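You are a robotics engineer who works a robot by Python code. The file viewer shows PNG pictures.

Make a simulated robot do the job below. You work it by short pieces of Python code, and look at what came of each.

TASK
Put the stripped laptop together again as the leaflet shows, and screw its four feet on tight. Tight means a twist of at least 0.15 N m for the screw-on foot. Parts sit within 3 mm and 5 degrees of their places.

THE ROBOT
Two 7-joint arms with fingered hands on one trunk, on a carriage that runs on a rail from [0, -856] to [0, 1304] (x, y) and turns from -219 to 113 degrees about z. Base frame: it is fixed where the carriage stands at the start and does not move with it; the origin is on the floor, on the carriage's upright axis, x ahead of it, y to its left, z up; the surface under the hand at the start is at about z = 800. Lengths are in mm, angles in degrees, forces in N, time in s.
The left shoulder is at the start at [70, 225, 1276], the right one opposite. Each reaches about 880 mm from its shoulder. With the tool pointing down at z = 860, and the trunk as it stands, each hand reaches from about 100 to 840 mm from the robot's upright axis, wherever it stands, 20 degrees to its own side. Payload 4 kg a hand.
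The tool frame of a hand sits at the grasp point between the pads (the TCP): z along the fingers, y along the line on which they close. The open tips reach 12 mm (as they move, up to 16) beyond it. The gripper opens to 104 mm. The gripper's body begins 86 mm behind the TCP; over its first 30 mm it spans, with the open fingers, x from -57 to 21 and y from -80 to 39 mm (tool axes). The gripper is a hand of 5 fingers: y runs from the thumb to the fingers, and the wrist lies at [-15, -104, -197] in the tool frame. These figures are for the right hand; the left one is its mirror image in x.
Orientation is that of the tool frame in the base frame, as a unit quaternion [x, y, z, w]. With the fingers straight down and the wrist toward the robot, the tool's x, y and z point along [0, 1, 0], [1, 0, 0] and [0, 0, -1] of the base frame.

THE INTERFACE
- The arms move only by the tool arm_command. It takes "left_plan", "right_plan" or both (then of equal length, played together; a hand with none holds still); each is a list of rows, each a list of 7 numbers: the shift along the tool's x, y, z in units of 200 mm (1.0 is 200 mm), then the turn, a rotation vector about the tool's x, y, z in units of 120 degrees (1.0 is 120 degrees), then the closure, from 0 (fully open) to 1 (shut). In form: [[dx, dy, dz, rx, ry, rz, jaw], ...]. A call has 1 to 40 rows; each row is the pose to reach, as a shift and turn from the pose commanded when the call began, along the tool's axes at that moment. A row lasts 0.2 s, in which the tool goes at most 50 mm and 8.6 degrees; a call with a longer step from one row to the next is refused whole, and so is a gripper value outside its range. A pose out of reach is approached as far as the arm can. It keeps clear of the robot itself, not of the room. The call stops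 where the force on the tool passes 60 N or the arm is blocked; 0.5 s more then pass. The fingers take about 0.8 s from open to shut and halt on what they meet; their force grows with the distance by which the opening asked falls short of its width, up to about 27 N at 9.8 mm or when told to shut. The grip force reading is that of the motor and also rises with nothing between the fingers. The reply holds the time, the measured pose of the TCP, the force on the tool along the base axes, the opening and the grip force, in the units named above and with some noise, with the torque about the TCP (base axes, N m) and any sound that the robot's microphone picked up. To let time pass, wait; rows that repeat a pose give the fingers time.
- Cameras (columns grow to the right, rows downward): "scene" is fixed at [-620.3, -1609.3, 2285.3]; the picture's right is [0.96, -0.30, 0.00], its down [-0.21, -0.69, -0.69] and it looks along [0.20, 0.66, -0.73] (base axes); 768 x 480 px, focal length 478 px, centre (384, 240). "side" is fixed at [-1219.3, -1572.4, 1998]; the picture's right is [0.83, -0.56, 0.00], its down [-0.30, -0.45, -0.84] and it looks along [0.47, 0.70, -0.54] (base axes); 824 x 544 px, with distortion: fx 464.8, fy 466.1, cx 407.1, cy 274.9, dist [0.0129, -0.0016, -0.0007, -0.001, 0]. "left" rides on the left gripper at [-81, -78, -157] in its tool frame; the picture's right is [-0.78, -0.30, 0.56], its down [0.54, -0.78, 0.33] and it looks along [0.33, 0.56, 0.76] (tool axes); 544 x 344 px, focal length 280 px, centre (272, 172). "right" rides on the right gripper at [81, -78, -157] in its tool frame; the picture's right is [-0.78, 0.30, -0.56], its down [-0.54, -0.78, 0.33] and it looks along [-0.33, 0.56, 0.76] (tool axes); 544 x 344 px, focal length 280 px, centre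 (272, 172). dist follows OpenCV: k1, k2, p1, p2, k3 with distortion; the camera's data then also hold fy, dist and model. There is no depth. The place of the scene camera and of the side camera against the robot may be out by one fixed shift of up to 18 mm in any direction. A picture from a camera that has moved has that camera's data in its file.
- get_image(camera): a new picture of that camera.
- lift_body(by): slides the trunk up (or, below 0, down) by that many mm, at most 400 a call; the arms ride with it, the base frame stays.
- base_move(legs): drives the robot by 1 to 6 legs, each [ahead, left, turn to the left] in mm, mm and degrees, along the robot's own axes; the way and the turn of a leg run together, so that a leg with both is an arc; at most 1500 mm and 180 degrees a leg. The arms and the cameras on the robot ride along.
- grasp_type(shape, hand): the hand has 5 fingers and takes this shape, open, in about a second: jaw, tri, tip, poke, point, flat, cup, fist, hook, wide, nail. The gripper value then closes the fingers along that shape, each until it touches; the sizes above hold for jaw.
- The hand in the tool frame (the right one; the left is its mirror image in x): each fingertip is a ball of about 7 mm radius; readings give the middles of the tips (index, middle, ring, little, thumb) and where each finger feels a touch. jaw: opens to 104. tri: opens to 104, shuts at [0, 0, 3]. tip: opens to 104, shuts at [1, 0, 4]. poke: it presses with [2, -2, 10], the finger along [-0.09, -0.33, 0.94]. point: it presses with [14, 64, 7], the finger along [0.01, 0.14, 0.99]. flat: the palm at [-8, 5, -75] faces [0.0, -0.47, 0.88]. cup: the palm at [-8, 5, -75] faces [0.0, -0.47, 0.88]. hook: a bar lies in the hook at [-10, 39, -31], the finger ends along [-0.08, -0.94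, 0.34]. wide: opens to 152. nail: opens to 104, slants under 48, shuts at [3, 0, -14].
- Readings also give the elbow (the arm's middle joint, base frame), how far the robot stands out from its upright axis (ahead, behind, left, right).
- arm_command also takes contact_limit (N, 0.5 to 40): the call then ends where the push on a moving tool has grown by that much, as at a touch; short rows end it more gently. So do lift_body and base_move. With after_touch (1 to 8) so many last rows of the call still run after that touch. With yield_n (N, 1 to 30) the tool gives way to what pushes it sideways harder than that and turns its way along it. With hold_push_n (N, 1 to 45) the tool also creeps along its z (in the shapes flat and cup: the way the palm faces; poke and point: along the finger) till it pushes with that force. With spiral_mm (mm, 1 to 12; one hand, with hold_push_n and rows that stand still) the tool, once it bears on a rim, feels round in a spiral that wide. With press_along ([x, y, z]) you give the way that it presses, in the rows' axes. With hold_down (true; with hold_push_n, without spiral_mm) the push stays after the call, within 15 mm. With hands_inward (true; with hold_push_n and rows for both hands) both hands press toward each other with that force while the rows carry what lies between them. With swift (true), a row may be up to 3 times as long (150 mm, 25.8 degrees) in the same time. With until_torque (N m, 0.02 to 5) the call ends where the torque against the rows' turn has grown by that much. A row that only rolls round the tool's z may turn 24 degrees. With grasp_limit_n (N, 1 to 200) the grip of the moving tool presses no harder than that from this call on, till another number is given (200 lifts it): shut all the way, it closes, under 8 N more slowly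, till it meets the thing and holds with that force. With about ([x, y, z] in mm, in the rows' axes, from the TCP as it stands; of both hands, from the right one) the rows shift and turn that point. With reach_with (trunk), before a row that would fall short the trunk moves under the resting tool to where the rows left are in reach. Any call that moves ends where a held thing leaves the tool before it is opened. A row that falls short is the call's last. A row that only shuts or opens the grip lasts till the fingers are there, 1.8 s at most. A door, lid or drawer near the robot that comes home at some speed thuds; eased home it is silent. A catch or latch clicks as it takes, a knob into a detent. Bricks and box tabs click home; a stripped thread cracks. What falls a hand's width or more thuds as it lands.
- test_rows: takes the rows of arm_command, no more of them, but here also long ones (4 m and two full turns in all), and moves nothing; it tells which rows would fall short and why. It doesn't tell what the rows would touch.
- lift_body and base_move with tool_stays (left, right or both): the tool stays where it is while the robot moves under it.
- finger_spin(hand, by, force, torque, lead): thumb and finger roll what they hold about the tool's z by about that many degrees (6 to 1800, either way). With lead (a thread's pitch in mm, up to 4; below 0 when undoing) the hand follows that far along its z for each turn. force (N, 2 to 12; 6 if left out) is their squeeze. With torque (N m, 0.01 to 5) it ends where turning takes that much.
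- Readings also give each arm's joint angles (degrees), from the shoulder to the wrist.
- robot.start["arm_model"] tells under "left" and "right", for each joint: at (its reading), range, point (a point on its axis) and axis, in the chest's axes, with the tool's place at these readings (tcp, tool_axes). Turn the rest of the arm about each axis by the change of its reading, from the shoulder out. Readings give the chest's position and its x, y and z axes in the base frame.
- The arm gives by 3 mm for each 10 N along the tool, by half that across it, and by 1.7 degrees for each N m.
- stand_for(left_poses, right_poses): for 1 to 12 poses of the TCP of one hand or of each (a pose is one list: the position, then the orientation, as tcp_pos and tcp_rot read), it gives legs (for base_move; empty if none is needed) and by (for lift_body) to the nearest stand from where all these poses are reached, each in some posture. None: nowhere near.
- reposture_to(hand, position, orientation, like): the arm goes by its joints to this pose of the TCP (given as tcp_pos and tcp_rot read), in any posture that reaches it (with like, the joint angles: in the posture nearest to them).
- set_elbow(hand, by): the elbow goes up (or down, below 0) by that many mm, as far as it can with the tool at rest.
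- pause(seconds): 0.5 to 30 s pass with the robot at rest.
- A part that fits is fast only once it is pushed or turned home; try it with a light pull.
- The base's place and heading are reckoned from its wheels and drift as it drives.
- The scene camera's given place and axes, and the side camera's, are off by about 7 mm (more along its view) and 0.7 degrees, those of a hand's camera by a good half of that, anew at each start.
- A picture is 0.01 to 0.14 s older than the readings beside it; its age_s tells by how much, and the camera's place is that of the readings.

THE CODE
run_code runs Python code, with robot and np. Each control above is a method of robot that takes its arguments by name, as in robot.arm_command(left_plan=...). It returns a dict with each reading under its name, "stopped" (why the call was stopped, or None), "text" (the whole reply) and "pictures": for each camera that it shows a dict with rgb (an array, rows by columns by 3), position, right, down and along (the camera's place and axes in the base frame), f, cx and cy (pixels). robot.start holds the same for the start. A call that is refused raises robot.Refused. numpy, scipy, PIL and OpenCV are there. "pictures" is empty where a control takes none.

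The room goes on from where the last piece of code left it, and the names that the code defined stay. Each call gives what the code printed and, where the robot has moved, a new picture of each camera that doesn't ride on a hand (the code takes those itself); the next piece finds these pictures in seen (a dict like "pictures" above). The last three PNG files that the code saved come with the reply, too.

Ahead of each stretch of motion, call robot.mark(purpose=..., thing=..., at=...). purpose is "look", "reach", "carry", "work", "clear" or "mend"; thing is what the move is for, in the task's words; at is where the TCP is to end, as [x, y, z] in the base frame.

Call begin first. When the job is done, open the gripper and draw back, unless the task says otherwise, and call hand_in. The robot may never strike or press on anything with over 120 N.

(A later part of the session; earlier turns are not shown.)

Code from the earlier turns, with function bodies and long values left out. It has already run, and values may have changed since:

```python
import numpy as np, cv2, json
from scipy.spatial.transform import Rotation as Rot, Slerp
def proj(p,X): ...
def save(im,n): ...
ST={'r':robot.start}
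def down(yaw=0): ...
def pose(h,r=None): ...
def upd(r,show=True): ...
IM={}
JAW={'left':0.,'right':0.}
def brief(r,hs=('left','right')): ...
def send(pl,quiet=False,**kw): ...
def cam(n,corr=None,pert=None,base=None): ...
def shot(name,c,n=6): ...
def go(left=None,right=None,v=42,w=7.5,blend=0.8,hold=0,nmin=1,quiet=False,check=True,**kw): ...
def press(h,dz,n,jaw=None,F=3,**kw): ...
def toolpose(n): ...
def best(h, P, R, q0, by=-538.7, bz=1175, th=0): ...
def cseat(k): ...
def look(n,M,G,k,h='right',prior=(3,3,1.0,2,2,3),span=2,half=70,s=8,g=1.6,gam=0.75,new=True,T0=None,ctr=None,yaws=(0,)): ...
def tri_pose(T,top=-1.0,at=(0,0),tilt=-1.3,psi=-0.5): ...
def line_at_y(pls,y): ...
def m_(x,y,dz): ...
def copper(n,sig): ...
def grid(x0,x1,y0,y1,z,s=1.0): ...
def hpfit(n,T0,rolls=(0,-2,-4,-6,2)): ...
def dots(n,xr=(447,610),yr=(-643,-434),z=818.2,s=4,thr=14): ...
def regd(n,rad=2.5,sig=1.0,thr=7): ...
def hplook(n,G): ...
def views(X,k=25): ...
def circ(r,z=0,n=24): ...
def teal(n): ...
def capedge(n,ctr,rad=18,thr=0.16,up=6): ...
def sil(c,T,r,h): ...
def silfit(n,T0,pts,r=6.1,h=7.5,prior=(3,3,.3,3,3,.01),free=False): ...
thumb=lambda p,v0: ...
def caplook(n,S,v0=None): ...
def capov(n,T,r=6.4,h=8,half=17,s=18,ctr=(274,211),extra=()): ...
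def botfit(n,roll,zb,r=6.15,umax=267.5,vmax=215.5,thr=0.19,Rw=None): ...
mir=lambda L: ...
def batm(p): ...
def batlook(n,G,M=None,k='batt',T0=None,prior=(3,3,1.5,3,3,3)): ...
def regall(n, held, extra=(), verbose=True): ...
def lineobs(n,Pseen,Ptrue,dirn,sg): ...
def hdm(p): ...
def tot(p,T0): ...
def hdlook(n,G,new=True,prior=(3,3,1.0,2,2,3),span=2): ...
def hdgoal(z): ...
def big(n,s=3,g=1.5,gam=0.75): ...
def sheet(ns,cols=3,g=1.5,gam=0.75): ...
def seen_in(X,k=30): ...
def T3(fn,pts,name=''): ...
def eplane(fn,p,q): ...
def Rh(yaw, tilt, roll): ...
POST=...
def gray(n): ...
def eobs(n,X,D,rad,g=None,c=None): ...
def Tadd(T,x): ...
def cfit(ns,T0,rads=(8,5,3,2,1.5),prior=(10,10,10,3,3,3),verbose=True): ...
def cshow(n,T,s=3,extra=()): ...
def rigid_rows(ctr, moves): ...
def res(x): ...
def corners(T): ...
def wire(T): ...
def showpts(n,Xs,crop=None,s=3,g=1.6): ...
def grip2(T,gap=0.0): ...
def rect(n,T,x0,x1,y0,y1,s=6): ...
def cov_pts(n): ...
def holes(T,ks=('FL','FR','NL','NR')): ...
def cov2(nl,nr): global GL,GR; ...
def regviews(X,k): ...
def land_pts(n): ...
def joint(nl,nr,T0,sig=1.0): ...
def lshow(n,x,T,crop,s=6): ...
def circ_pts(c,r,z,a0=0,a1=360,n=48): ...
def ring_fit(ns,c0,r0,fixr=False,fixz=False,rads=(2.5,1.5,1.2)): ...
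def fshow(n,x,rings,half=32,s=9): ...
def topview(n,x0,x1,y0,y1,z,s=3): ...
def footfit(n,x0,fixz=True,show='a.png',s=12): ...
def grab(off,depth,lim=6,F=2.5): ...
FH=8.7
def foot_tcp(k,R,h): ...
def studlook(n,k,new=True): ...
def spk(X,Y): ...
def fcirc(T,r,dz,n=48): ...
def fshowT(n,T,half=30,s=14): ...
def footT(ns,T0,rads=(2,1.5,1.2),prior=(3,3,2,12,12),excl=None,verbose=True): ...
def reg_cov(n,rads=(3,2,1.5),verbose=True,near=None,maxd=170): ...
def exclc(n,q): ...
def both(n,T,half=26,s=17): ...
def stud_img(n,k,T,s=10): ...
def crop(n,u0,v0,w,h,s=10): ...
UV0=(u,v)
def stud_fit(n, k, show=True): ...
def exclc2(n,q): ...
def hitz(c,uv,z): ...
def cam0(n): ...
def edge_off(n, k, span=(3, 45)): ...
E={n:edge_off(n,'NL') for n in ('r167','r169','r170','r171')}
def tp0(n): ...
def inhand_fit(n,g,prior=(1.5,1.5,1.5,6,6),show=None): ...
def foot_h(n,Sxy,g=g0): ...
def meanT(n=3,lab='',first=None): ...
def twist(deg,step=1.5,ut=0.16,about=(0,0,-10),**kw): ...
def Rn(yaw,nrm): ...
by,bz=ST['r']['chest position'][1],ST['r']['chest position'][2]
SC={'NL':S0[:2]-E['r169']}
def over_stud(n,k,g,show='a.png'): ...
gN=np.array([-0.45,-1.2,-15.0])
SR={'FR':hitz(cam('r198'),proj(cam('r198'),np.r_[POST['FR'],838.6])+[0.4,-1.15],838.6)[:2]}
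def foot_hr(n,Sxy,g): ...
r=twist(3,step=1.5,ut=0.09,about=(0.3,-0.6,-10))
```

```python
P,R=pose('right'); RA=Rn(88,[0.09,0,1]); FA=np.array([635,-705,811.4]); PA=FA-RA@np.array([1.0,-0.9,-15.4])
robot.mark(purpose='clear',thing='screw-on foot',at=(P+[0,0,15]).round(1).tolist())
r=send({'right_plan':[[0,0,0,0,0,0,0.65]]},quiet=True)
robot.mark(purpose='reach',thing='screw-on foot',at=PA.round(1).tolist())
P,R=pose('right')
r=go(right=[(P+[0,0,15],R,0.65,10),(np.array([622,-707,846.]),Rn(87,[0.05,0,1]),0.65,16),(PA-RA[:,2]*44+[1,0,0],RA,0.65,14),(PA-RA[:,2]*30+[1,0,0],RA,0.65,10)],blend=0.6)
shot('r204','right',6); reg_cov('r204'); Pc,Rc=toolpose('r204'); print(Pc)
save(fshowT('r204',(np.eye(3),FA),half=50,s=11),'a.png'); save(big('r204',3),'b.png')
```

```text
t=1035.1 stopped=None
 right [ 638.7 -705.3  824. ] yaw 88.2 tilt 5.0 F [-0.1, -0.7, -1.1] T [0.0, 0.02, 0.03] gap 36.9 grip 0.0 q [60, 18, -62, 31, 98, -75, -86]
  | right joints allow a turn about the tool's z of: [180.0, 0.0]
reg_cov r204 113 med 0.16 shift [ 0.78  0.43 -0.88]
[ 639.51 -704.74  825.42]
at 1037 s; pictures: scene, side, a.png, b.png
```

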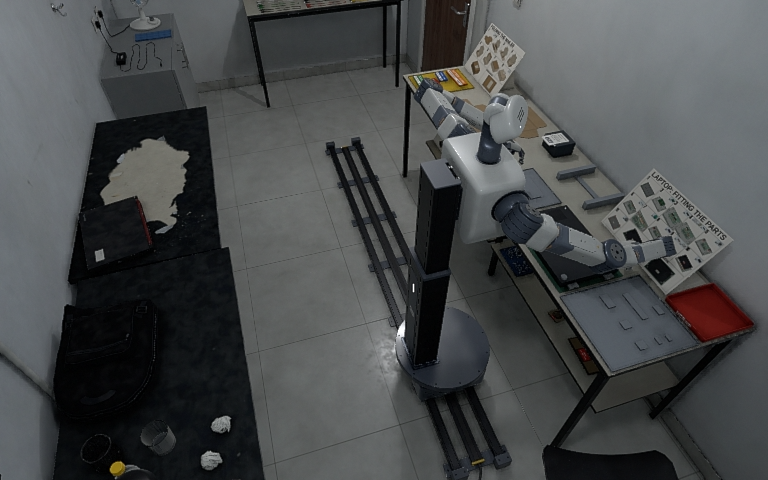

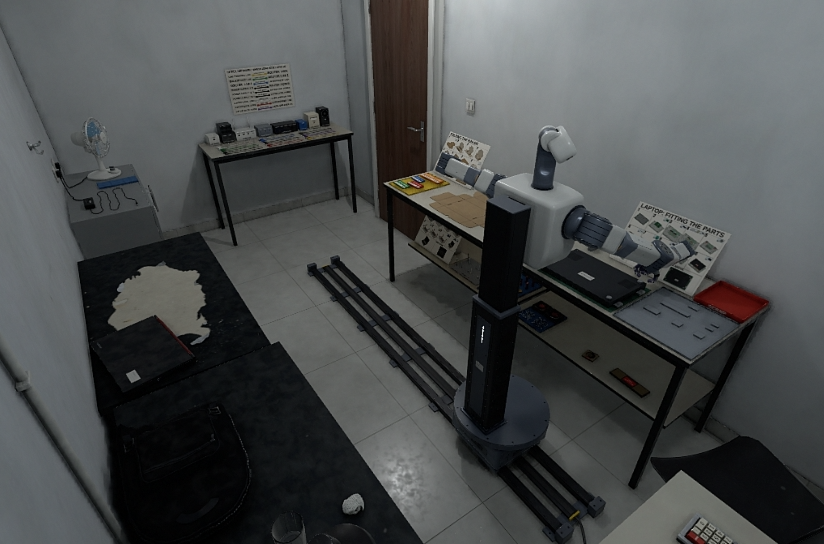

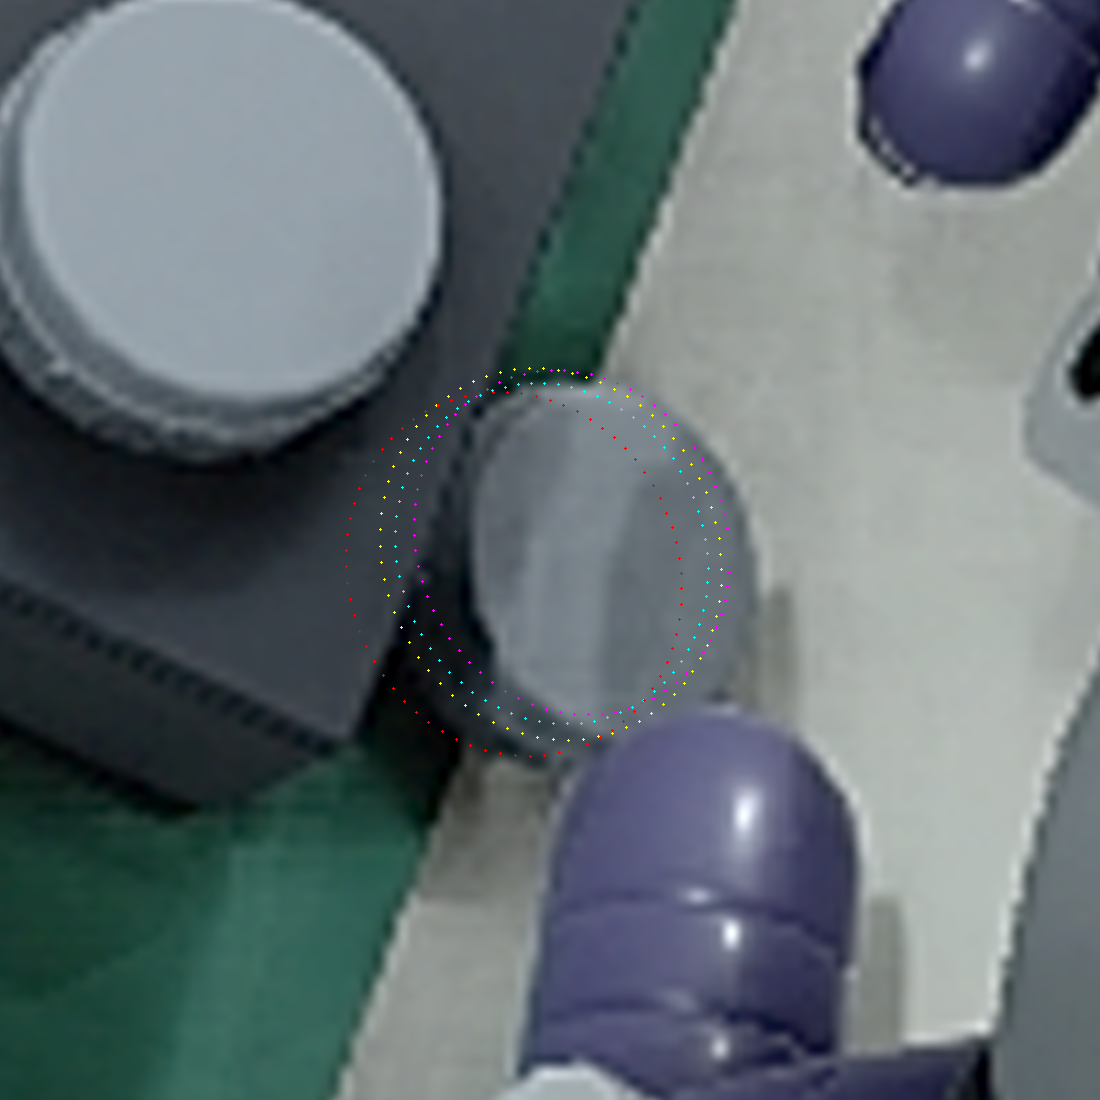

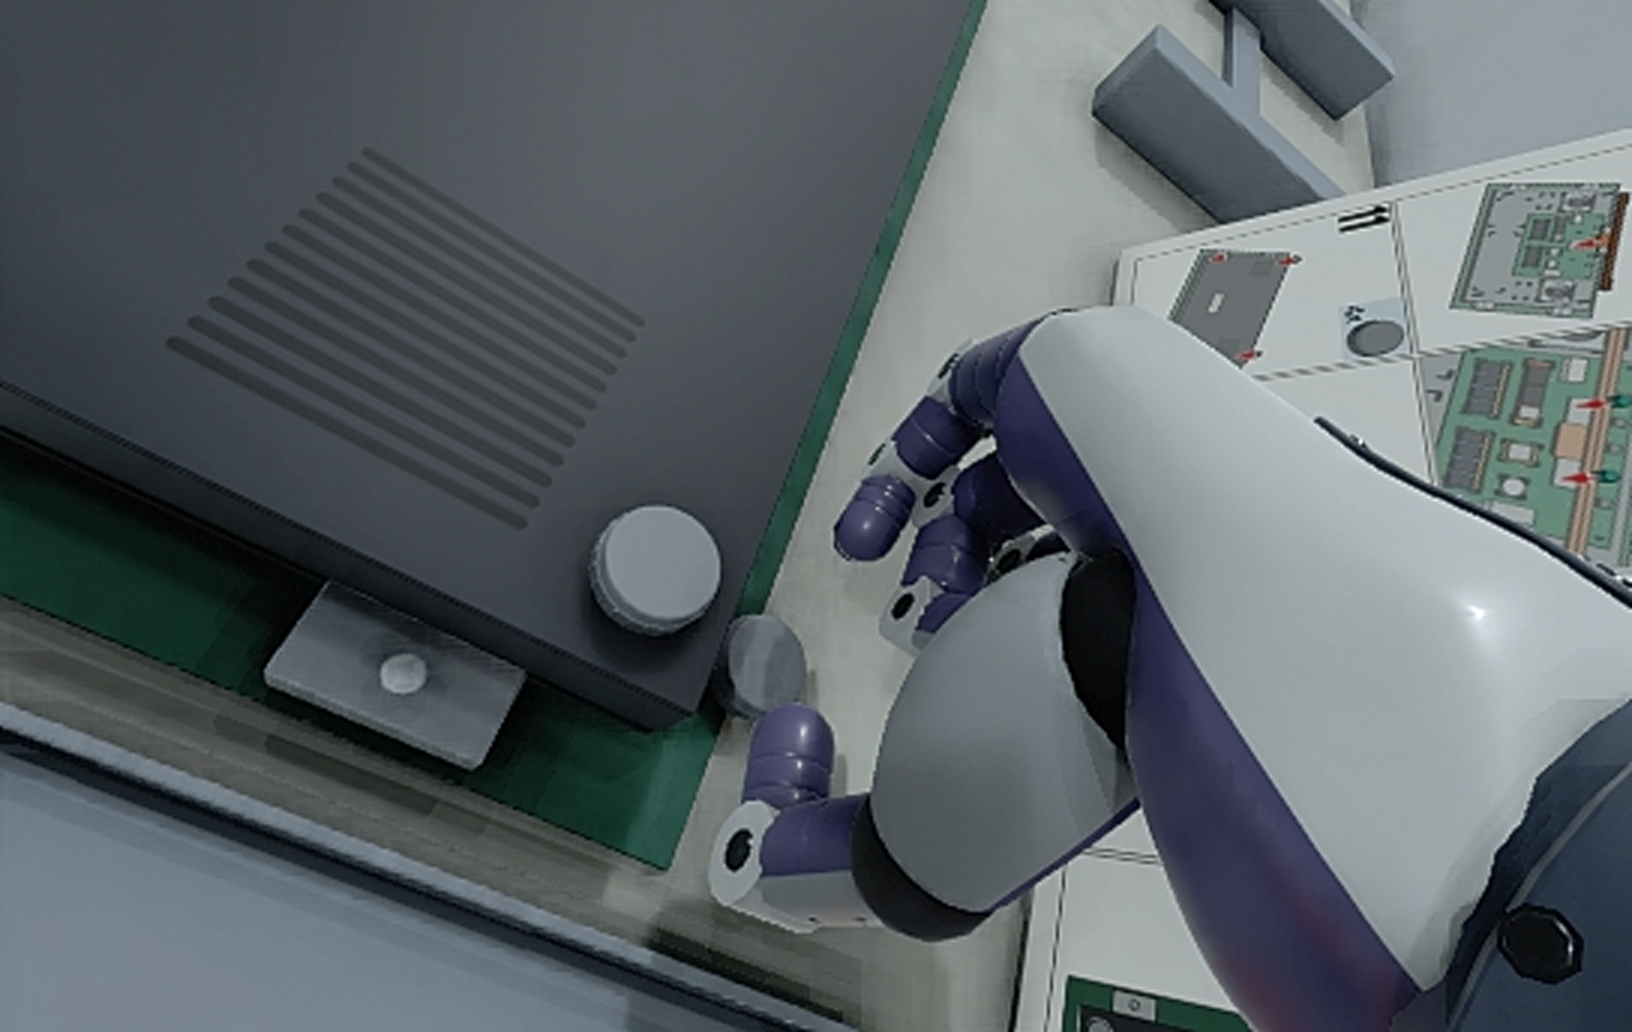

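```python
c=cam('r204'); u,v=proj(c,FA)
def exA(n,q):
    Xc=np.array([[618.8,-690,834],[618.8,-731,834.]]); a,b=proj(c,Xc); d=b-a; nrm=np.array([-d[1],d[0]]); nrm/=np.linalg.norm(nrm)
    if nrm[0]<0: nrm=-nrm
    return ((q-a)@nrm<1.5)|((q[:,1]>v+13)&(q[:,0]>u-1))
T0=(Rot.from_rotvec([0,np.radians(12),0]).as_matrix(),np.array([637.5,-705,811.0]))
TA=footT(['r204'],T0,rads=(3,2,1.5,1.2),prior=(3,3,0.2,4,5),excl=exA); Pc,Rc=toolpose('r204'); print('in tool',Rc.T@(TA[1]-Pc),Rc.T@TA[0][:,2],'bottom',TA[1]-FH*TA[0][:,2], 'low rim',TA[1]-FH*TA[0][:,2]+12*TA[0][:,0])
save(both('r204',TA,half=28,s=16),'a.png')
q0=np.array(ST['r']['right_joint angles'])
for yaw in (70,75,80,85,90):
    print(yaw,best('right',np.array([635,-705,795.]),Rn(yaw,TA[0][:,2]),q0,by,bz))
```

```text
foot [ 638.29 -704.74  811.01] normal [0.14 0.01 0.99] tilt 8.2 med 0.14 cost 10.8 64
in tool [-0.03  0.06 14.47] [-0.05  0.   -1.  ] bottom [ 637.05 -704.79  802.4 ] low rim [ 648.93 -704.8   800.7 ]
70 (37, 0.0, [56, 21, -64, 39, 97, -63, -66])
75 (31, 0.0, [58, 18, -65, 33, 99, -66, -74])
80 (23, 0.0, [60, 15, -65, 25, 101, -70, -83])
85 (5, 0.6, [63, 7, -61, 7, 100, -75, -96])
90 (5, 6.4, [64, 7, -62, 7, 100, -77, -100])
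at 1037 s; pictures: a.png
```

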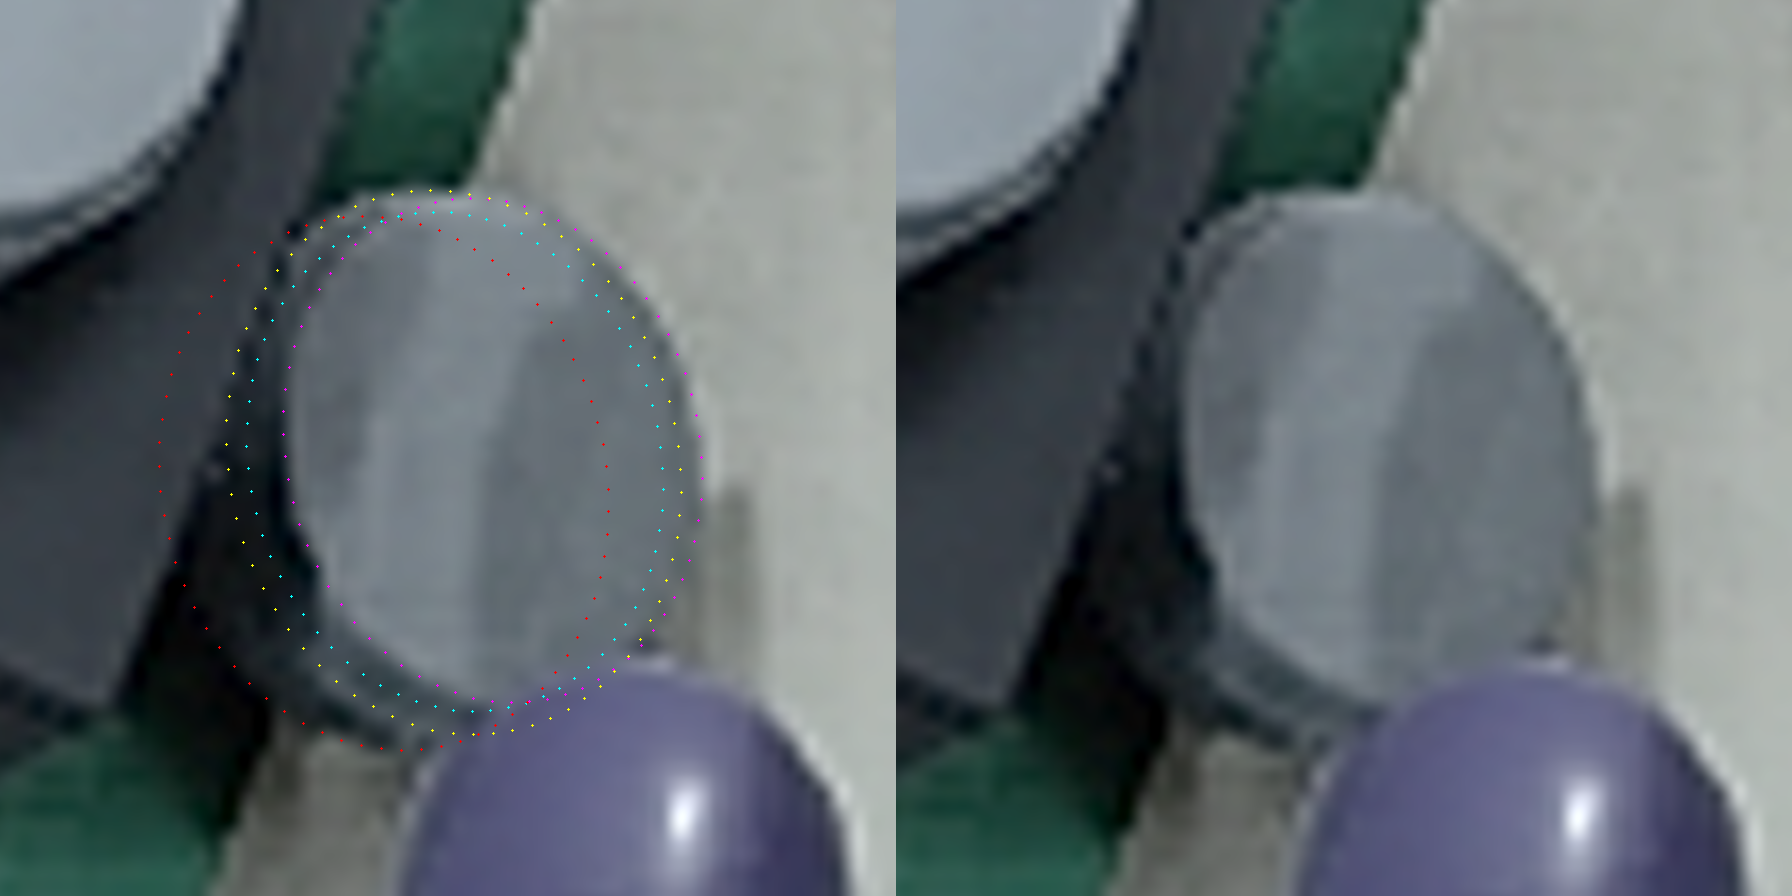

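```python
RA=Rn(81,[0.15,0.0,1]); P,R=pose('right'); Pc,Rc=toolpose('r204'); off=P-Pc; print('reading minus registered',off)
PA=TA[1]-RA@np.array([0.9,-0.9,-15.2])+off*[1,1,0]; print(PA)
r=go(right=[(PA-RA[:,2]*14,RA,0.65,8),(PA-RA[:,2]*5,RA,0.65,6)],contact_limit=2.5)
shot('r205','right',5); reg_cov('r205'); Pc,Rc=toolpose('r205'); c=cam('r205'); u,v=proj(c,TA[1]); 
def exA(n,q):
    Xc=np.array([[618.8,-690,834],[618.8,-731,834.]]); a,b=proj(c,Xc); d=b-a; nrm=np.array([-d[1],d[0]]); nrm/=np.linalg.norm(nrm)
    if nrm[0]<0: nrm=-nrm
    return ((q-a)@nrm<1.5)
TA2=footT(['r205'],TA,rads=(3,2,1.5,1.2),prior=(2,2,0.2,3,3),excl=exA); print('in tool',Rc.T@(TA2[1]-Pc),Rc.T@TA2[0][:,2])
save(fshowT('r205',TA2,half=50,s=11),'a.png')
```

```text
reading minus registered [-0.81 -0.56 -1.42]
[ 636.24 -704.56  795.83]
t=1040.2 stopped=None
 right [ 635.9 -704.3  802.1] yaw 81.2 tilt 8.5 F [-0.2, -0.5, -0.9] T [0.02, 0.02, 0.04] gap 36.9 grip 0.0 q [60, 14, -61, 24, 98, -72, -83]
  | right joints allow a turn about the tool's z of: [170.0, 0.0]
reg_cov r205 101 med 0.18 shift [ 0.68  1.33 -0.38]
foot [ 637.97 -704.47  810.95] normal [ 0.19 -0.01  0.98] tilt 11.1 med 0.22 cost 19.5 67
in tool [ 0.53 -1.04 -8.32] [-0.05 -0.01 -1.  ]
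at 1041 s; pictures: scene, side, a.png
```

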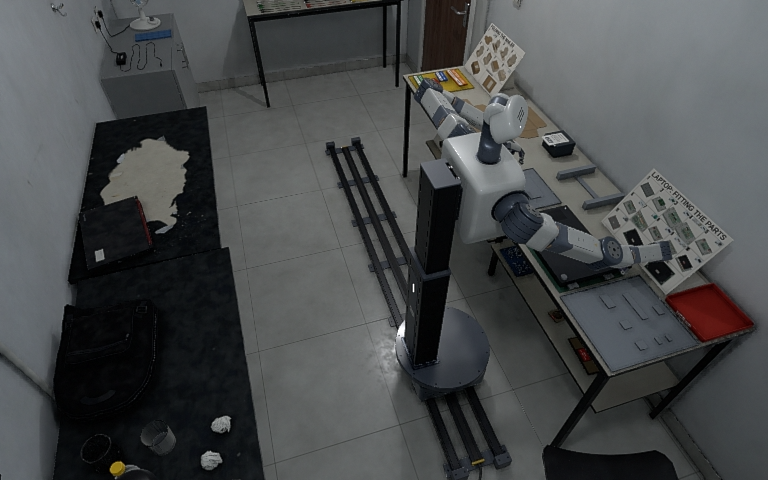

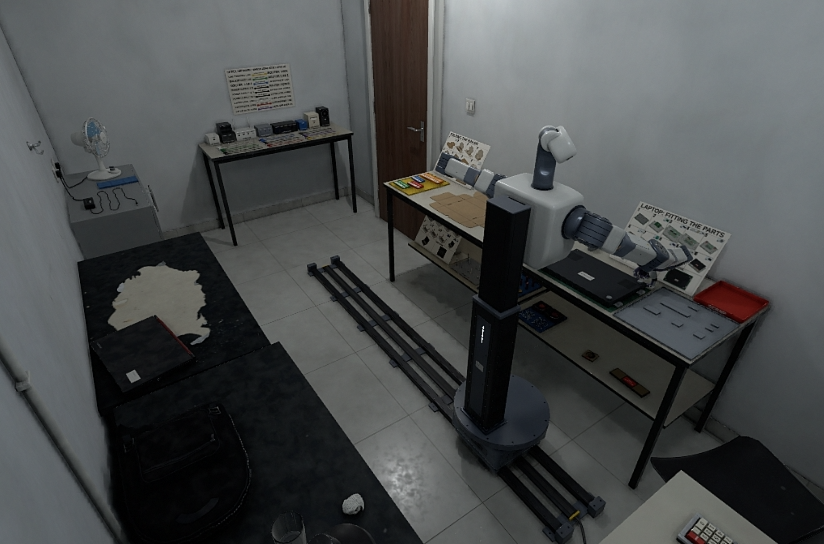

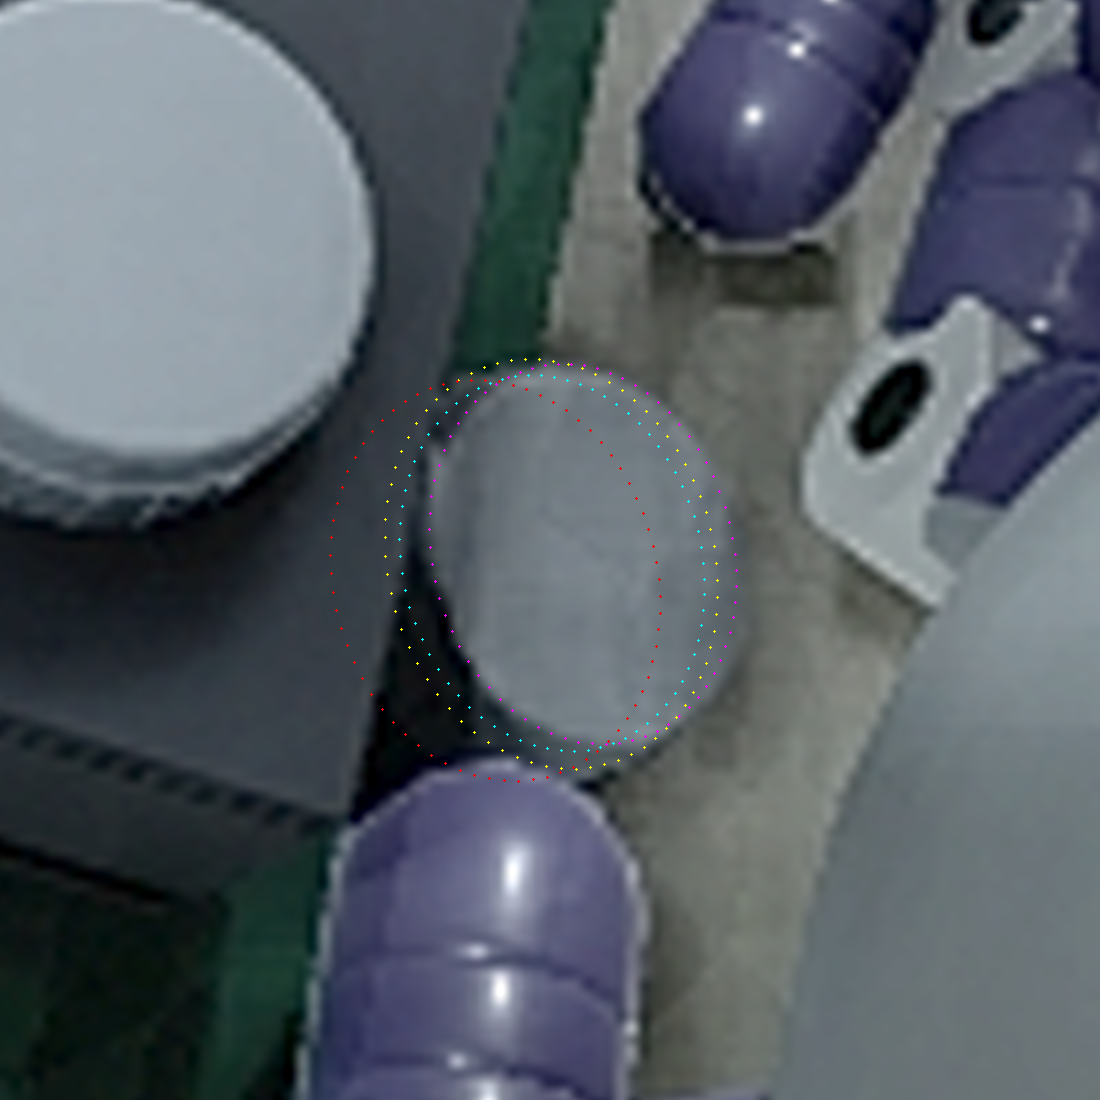

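```python
j=JAW['right']; rows={'right_plan':[[0,0,z/200,0,0,0,j] for z in (3,5,6,7,8,9)]}
t=robot.test_rows(**rows)['text']; print(t.split('\n')[0])
if 'every row is in reach' in t:
    r=send(rows,contact_limit=2)
    shot('r206','right',3); T=inhand_fit('r206',np.array([0.6,-0.9,-15.2]),prior=(1.5,1.5,0.05,3,3)); Pc,Rc=tp0('r206'); g=Rc.T@(T[1]-Pc)
    if r.get('right_touch') and abs(g[0]-0.8)<1.8 and abs(g[1]+0.9)<2.5:
        r=press('right',0,2,jaw=1.0,F=2.0,grasp_limit_n=7); print(r['right_fingertips'])
        shot('r207','right',2)
        if 14<r['right_finger_gap']<26:
            robot.mark(purpose='carry',thing='screw-on foot',at=[599.7,-366.0,831])
            r=send({'right_plan':[[0,0,-5/200,0,0,0,1],[0,0,-12/200,0,0,0,1]]}); shot('r208','right',2)
            for n in ('r207','r208'): inhand_fit(n,np.array([0.6,-0.9,-15.2]),prior=(1.5,1.5,0.05,6,6))
    save(np.hstack([crop(n,UV0[0]-35,UV0[1]-40,70,80,9) for n in ('r206','r207','r208') if n in IM]),'a.png')
```

```text
every row is in reach
t=1045.5 stopped=stopped in row 6 (right hand): the force on the tool changed by as much as was asked; the commanded pose now lies on the row's line, as far along as the tool got
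 right [ 634.7 -703.3  794.9] yaw 81.2 tilt 8.5 F [1.1, 0.0, 1.1] T [0.05, -0.02, -0.01] gap 35.8 grip 0.0 q [60, 14, -60, 22, 98, -72, -85]
  | right_touch: [[4.2, 20.6, -6.6], -, -, -, -]
  | right joints allow a turn about the tool's z of: [170.0, 0.0]
  | stopped in row 6 (right hand): the force on the tool changed by as much as was asked; the commanded pose now lies on the row's line, as far along as the tool got
r206 in tool [  0.11  -1.48 -15.26] [ 0.01  0.01 -1.  ]
t=1048.2 stopped=None
 right [ 634.4 -704.6  795.8] yaw 81.1 tilt 8.6 F [-0.4, -0.3, 0.9] T [0.02, -0.02, -0.06] gap 19.6 grip 2.8 q [59, 14, -60, 22, 98, -72, -85]
  | left_mean force: [-0.05, 0.15, -0.06]
  | right_mean force: [0.16, -0.23, 1.18]
  | right_touch: [[1.2, 11.7, -9.1], -, -, -, [0.1, -12.5, -11.6]]
  | right joints allow a turn about the tool's z of: [170.0, 0.0]
[[2.6, 16.6, -14.8], [-9.1, -2.8, -53.9], [-24.8, -5.7, -60.6], [-35.8, -6.6, -66.0], [1.5, -19.9, -14.5]]
t=1049.5 stopped=None
 right [ 635.7 -704.3  806.1] yaw 81.1 tilt 8.5 F [0.7, -0.4, 0.4] T [-0.02, 0.03, 0.0] gap 19.3 grip 3.1 q [59, 16, -60, 27, 97, -73, -82]
  | right_touch: [[0.6, 11.1, -10.2], -, -, -, [-0.1, -12.0, -11.3]]
  | right joints allow a turn about the tool's z of: [170.0, 0.0]
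r207 in tool [  0.27  -0.76 -15.25] [-0.05 -0.13 -0.99]
r208 in tool [  0.54  -0.86 -15.21] [ 0.26 -0.06 -0.96]
at 1050 s; pictures: scene, side, a.png
```

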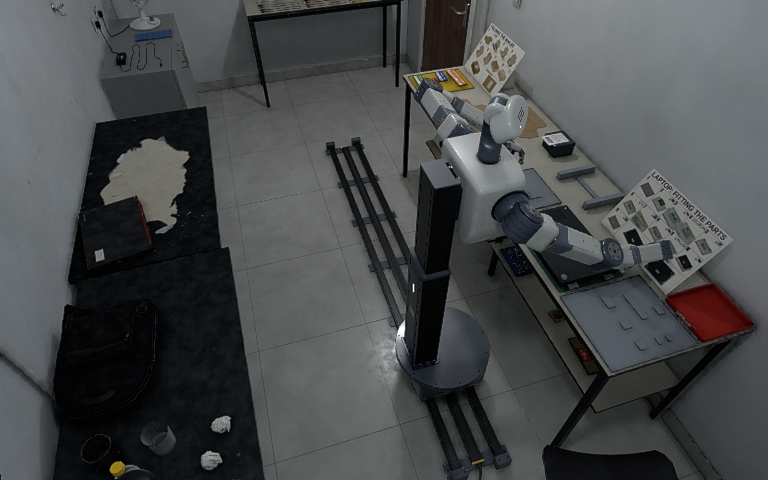

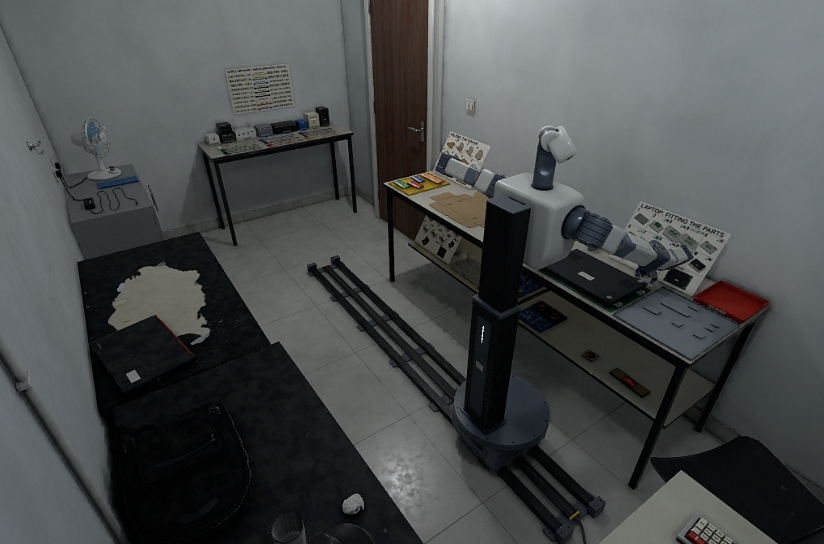

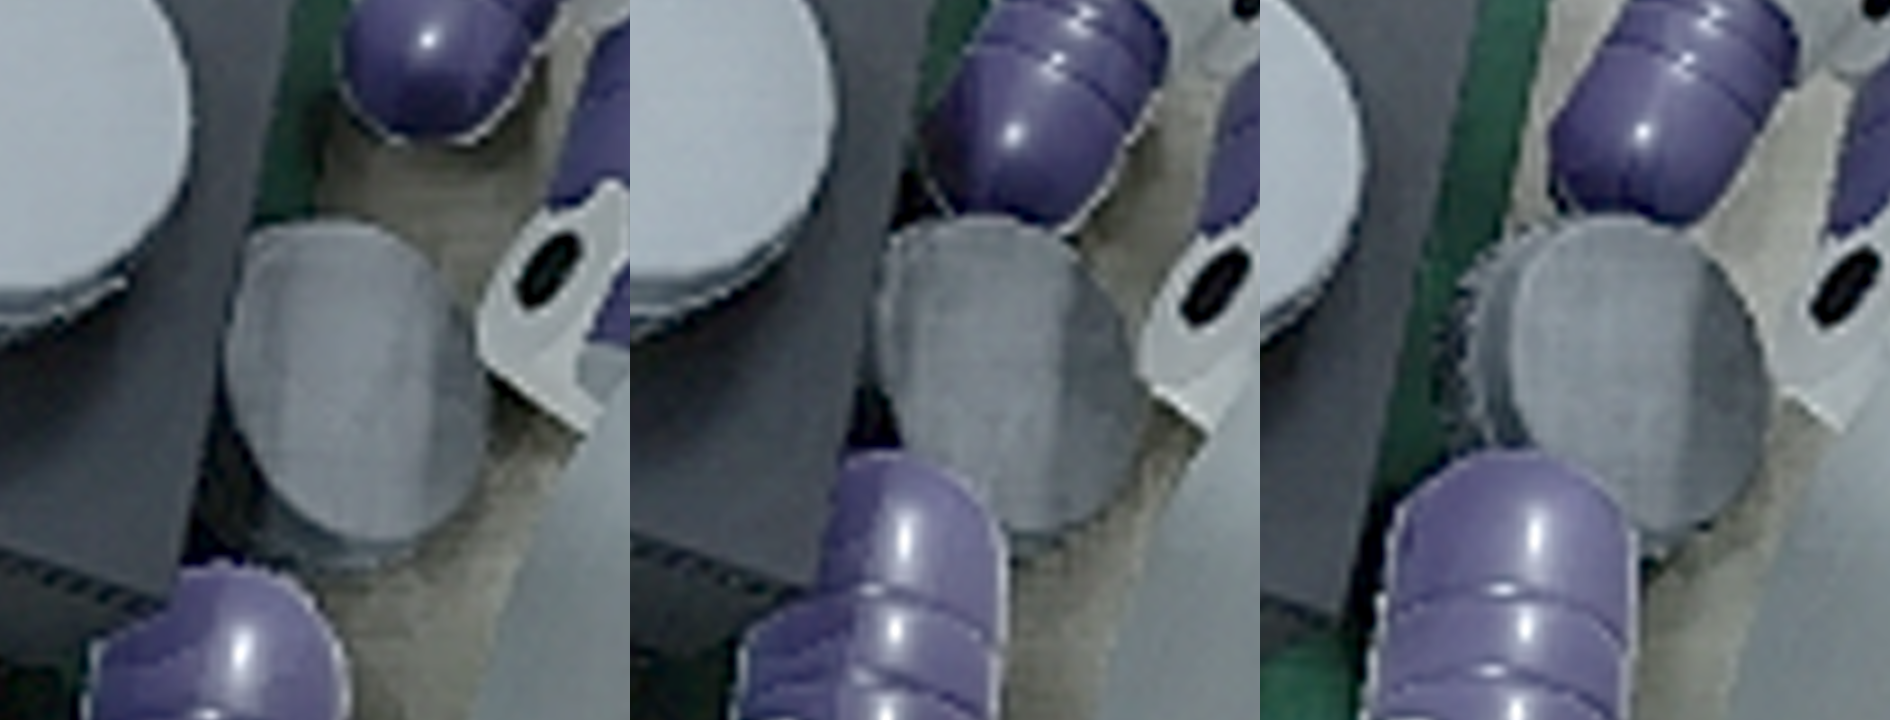

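```python
gN=np.array([-0.5,-0.9,-15.2]); Rt=down(57); P,R=pose('right')
Pt=np.r_[599.6,-365.6,838.6+5+FH]-Rt@gN; Ps=Pt-Rt[:,0]*17+[0,0,2]; print(Pt,Ps)
r=go(right=[(P-R[:,2]*24,R,1.0,14),(np.array([634,-690,846.]),Rn(76,[0.08,0,1]),1.0,16),(np.array([606,-600,846.]),down(63),1.0,36),(Ps+[-4,-40,5],Rt,1.0,40),(Ps,Rt,1.0,14)])
shot('r209','right',5); reg_cov('r209'); E['r209']=edge_off('r209','FL')
T=inhand_fit('r209',gN,prior=(1.5,1.5,0.05,6,6),show='c.png')
save(stud_fit('r209','FL'),'a.png'); save(big('r209',3),'b.png')
```

```text
[ 599.67 -364.57  837.1 ] [ 613.93 -373.83  839.1 ]
t=1055.9 stopped=None
 right [ 614.7 -373.3  839.2] yaw 56.8 tilt 0.3 F [0.4, 0.2, -0.1] T [0.03, 0.01, -0.03] gap 17.6 grip 5.7 q [62, -6, -83, 45, 67, -40, -6]
  | right_touch: [[0.3, 11.7, -8.7], -, -, -, [-0.8, -12.4, -11.1]]
  | right joints allow a turn about the tool's z of: [60.0, -20.0]
reg_cov r209 60 med 0.31 shift [ 0.24  0.31 -0.68]
r209 0 5 0.22 +- 0.08
r209 1 40 -0.12 +- 0.08
r209 in tool [ -1.72  -0.39 -15.21] [-0.07  0.02 -1.  ]
at 1057 s; pictures: scene, side, c.png, a.png, b.png
```

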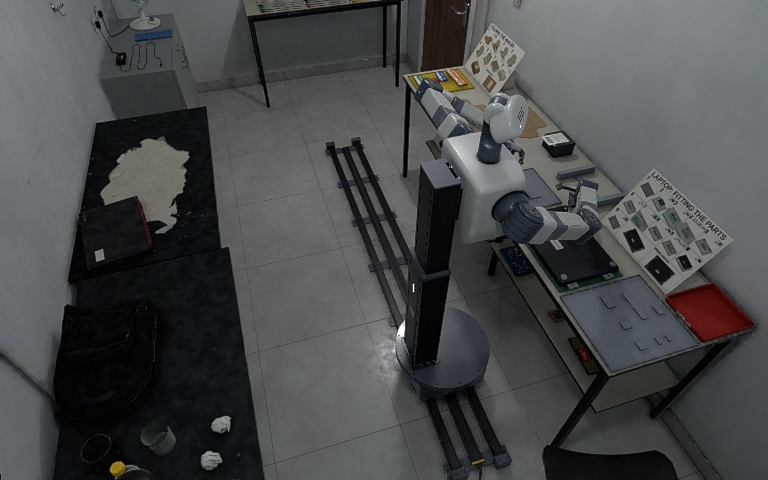

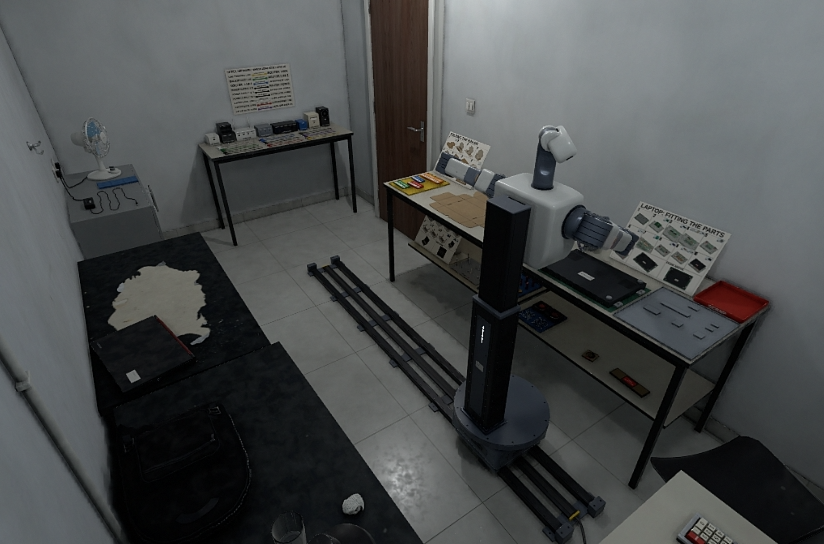

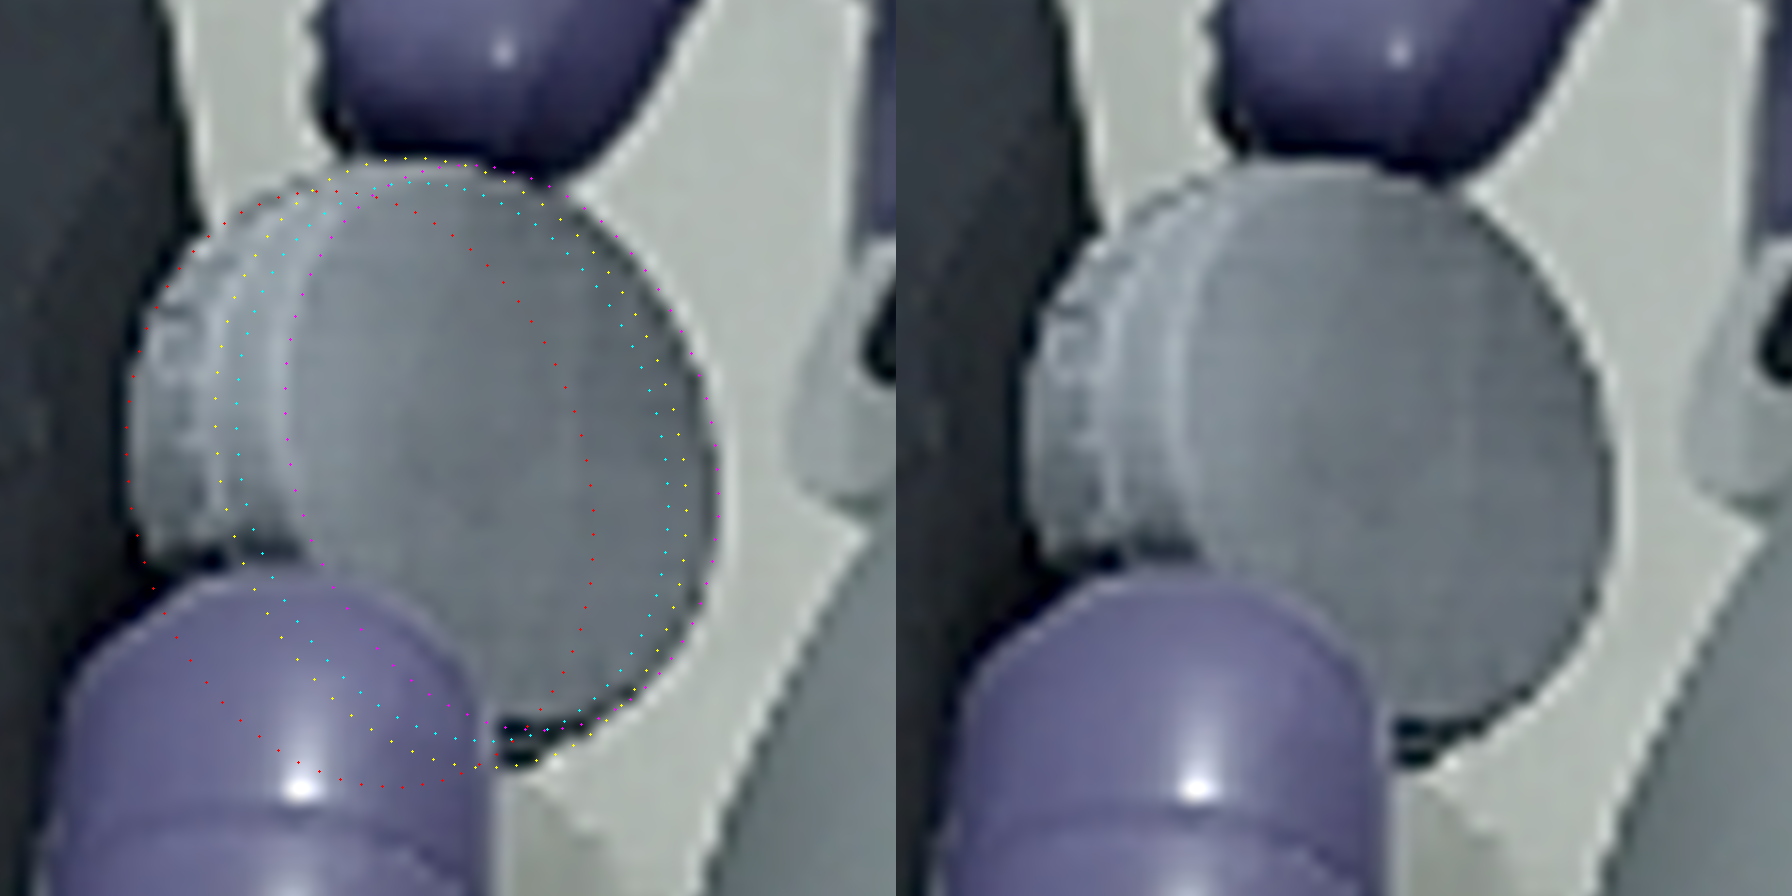

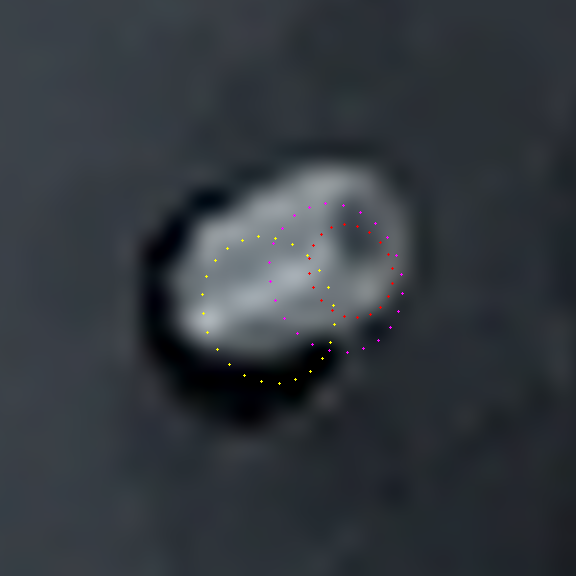

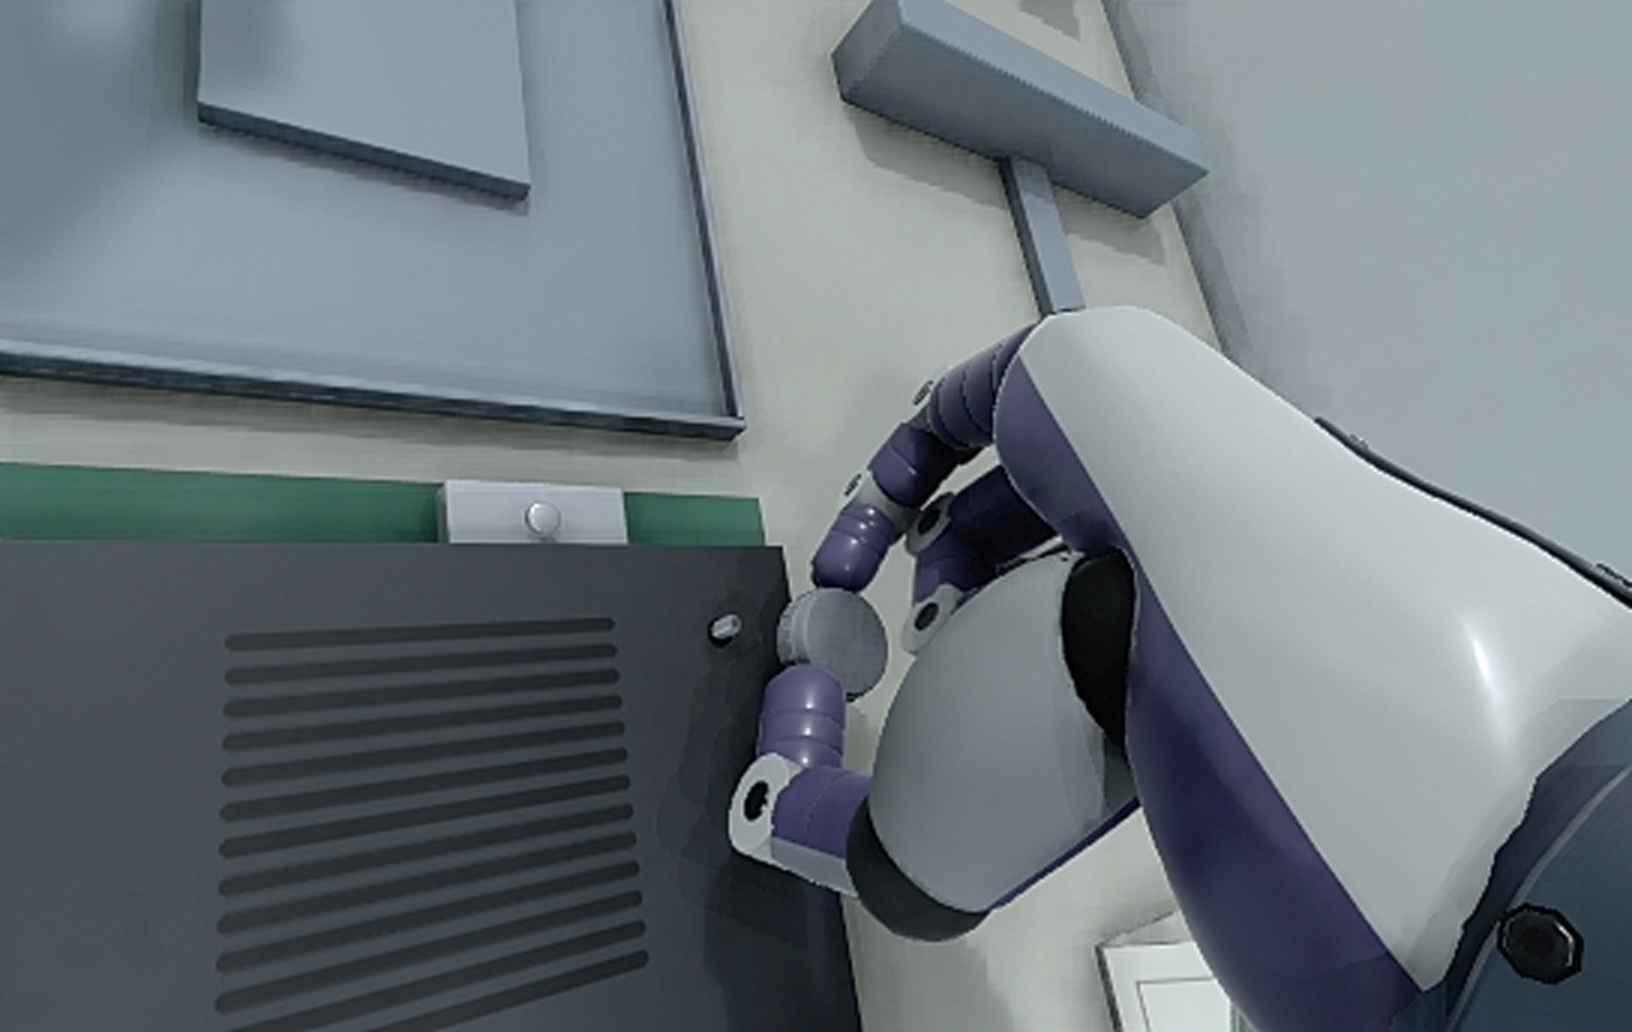

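```python
uvS=proj(cam('r209'),np.r_[POST['FL'],838.6])+[-0.1,-1.3]
S=hitz(cam0('r209'),uvS,838.6); SC['FL']=S[:2]-E['r209']; SR['FL']=hitz(cam('r209'),uvS,838.6)[:2]; B=T[1]-FH*T[0][:,2]; print(S,SC['FL'],SR['FL'],B)
P,R=pose('right'); gN=np.array([-1.7,-0.4,-15.2]); d=R.T@np.r_[(S-B)[:2],838.6+4.5-B[2]]
r=send({'right_plan':[list(d*f/200)+[0,0,0,1] for f in (0.35,0.7,0.92,1.0)]})
T,B,S=over_stud('r210','FL',gN)
c=cam('r210'); Bc=hitz(c,proj(cam0('r210'),B),B[2]+(c['position']-cam0('r210')['position'])[2]); print('registered bottom',Bc,'corr',SR['FL']-Bc[:2])
save(big('r210',3),'b.png')
```

```text
[ 599.94 -365.53  838.6 ] [ 599.72 -365.41] [ 599.76 -365.51] [ 616.21 -373.47  846.23]
t=1060.1 stopped=None
 right [ 598.5 -365.7  834.8] yaw 56.6 tilt 0.4 F [-0.5, 0.6, 0.4] T [-0.01, 0.0, -0.01] gap 17.1 grip 6.7 q [62, -6, -84, 48, 64, -41, -1]
  | right_touch: [[0.7, 10.9, -9.6], -, -, -, [-1.0, -11.7, -9.5]]
  | right joints allow a turn about the tool's z of: [60.0, -30.0]
reg_cov r210 56 med 0.37 shift [ 0.92  2.54 -0.03]
r210 1 27 -2.67 +- 0.05
r210 in tool [ -1.69  -0.37 -15.2 ] [-0.08  0.02 -1.  ]
bottom [ 599.63 -368.18  842.13] stud [    nan -368.09] corr [nan 0.1]
registered bottom [ 600.58 -365.77  842.1 ] corr [-0.81  0.25]
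at 1061 s; pictures: scene, side, a.png, b.png
```

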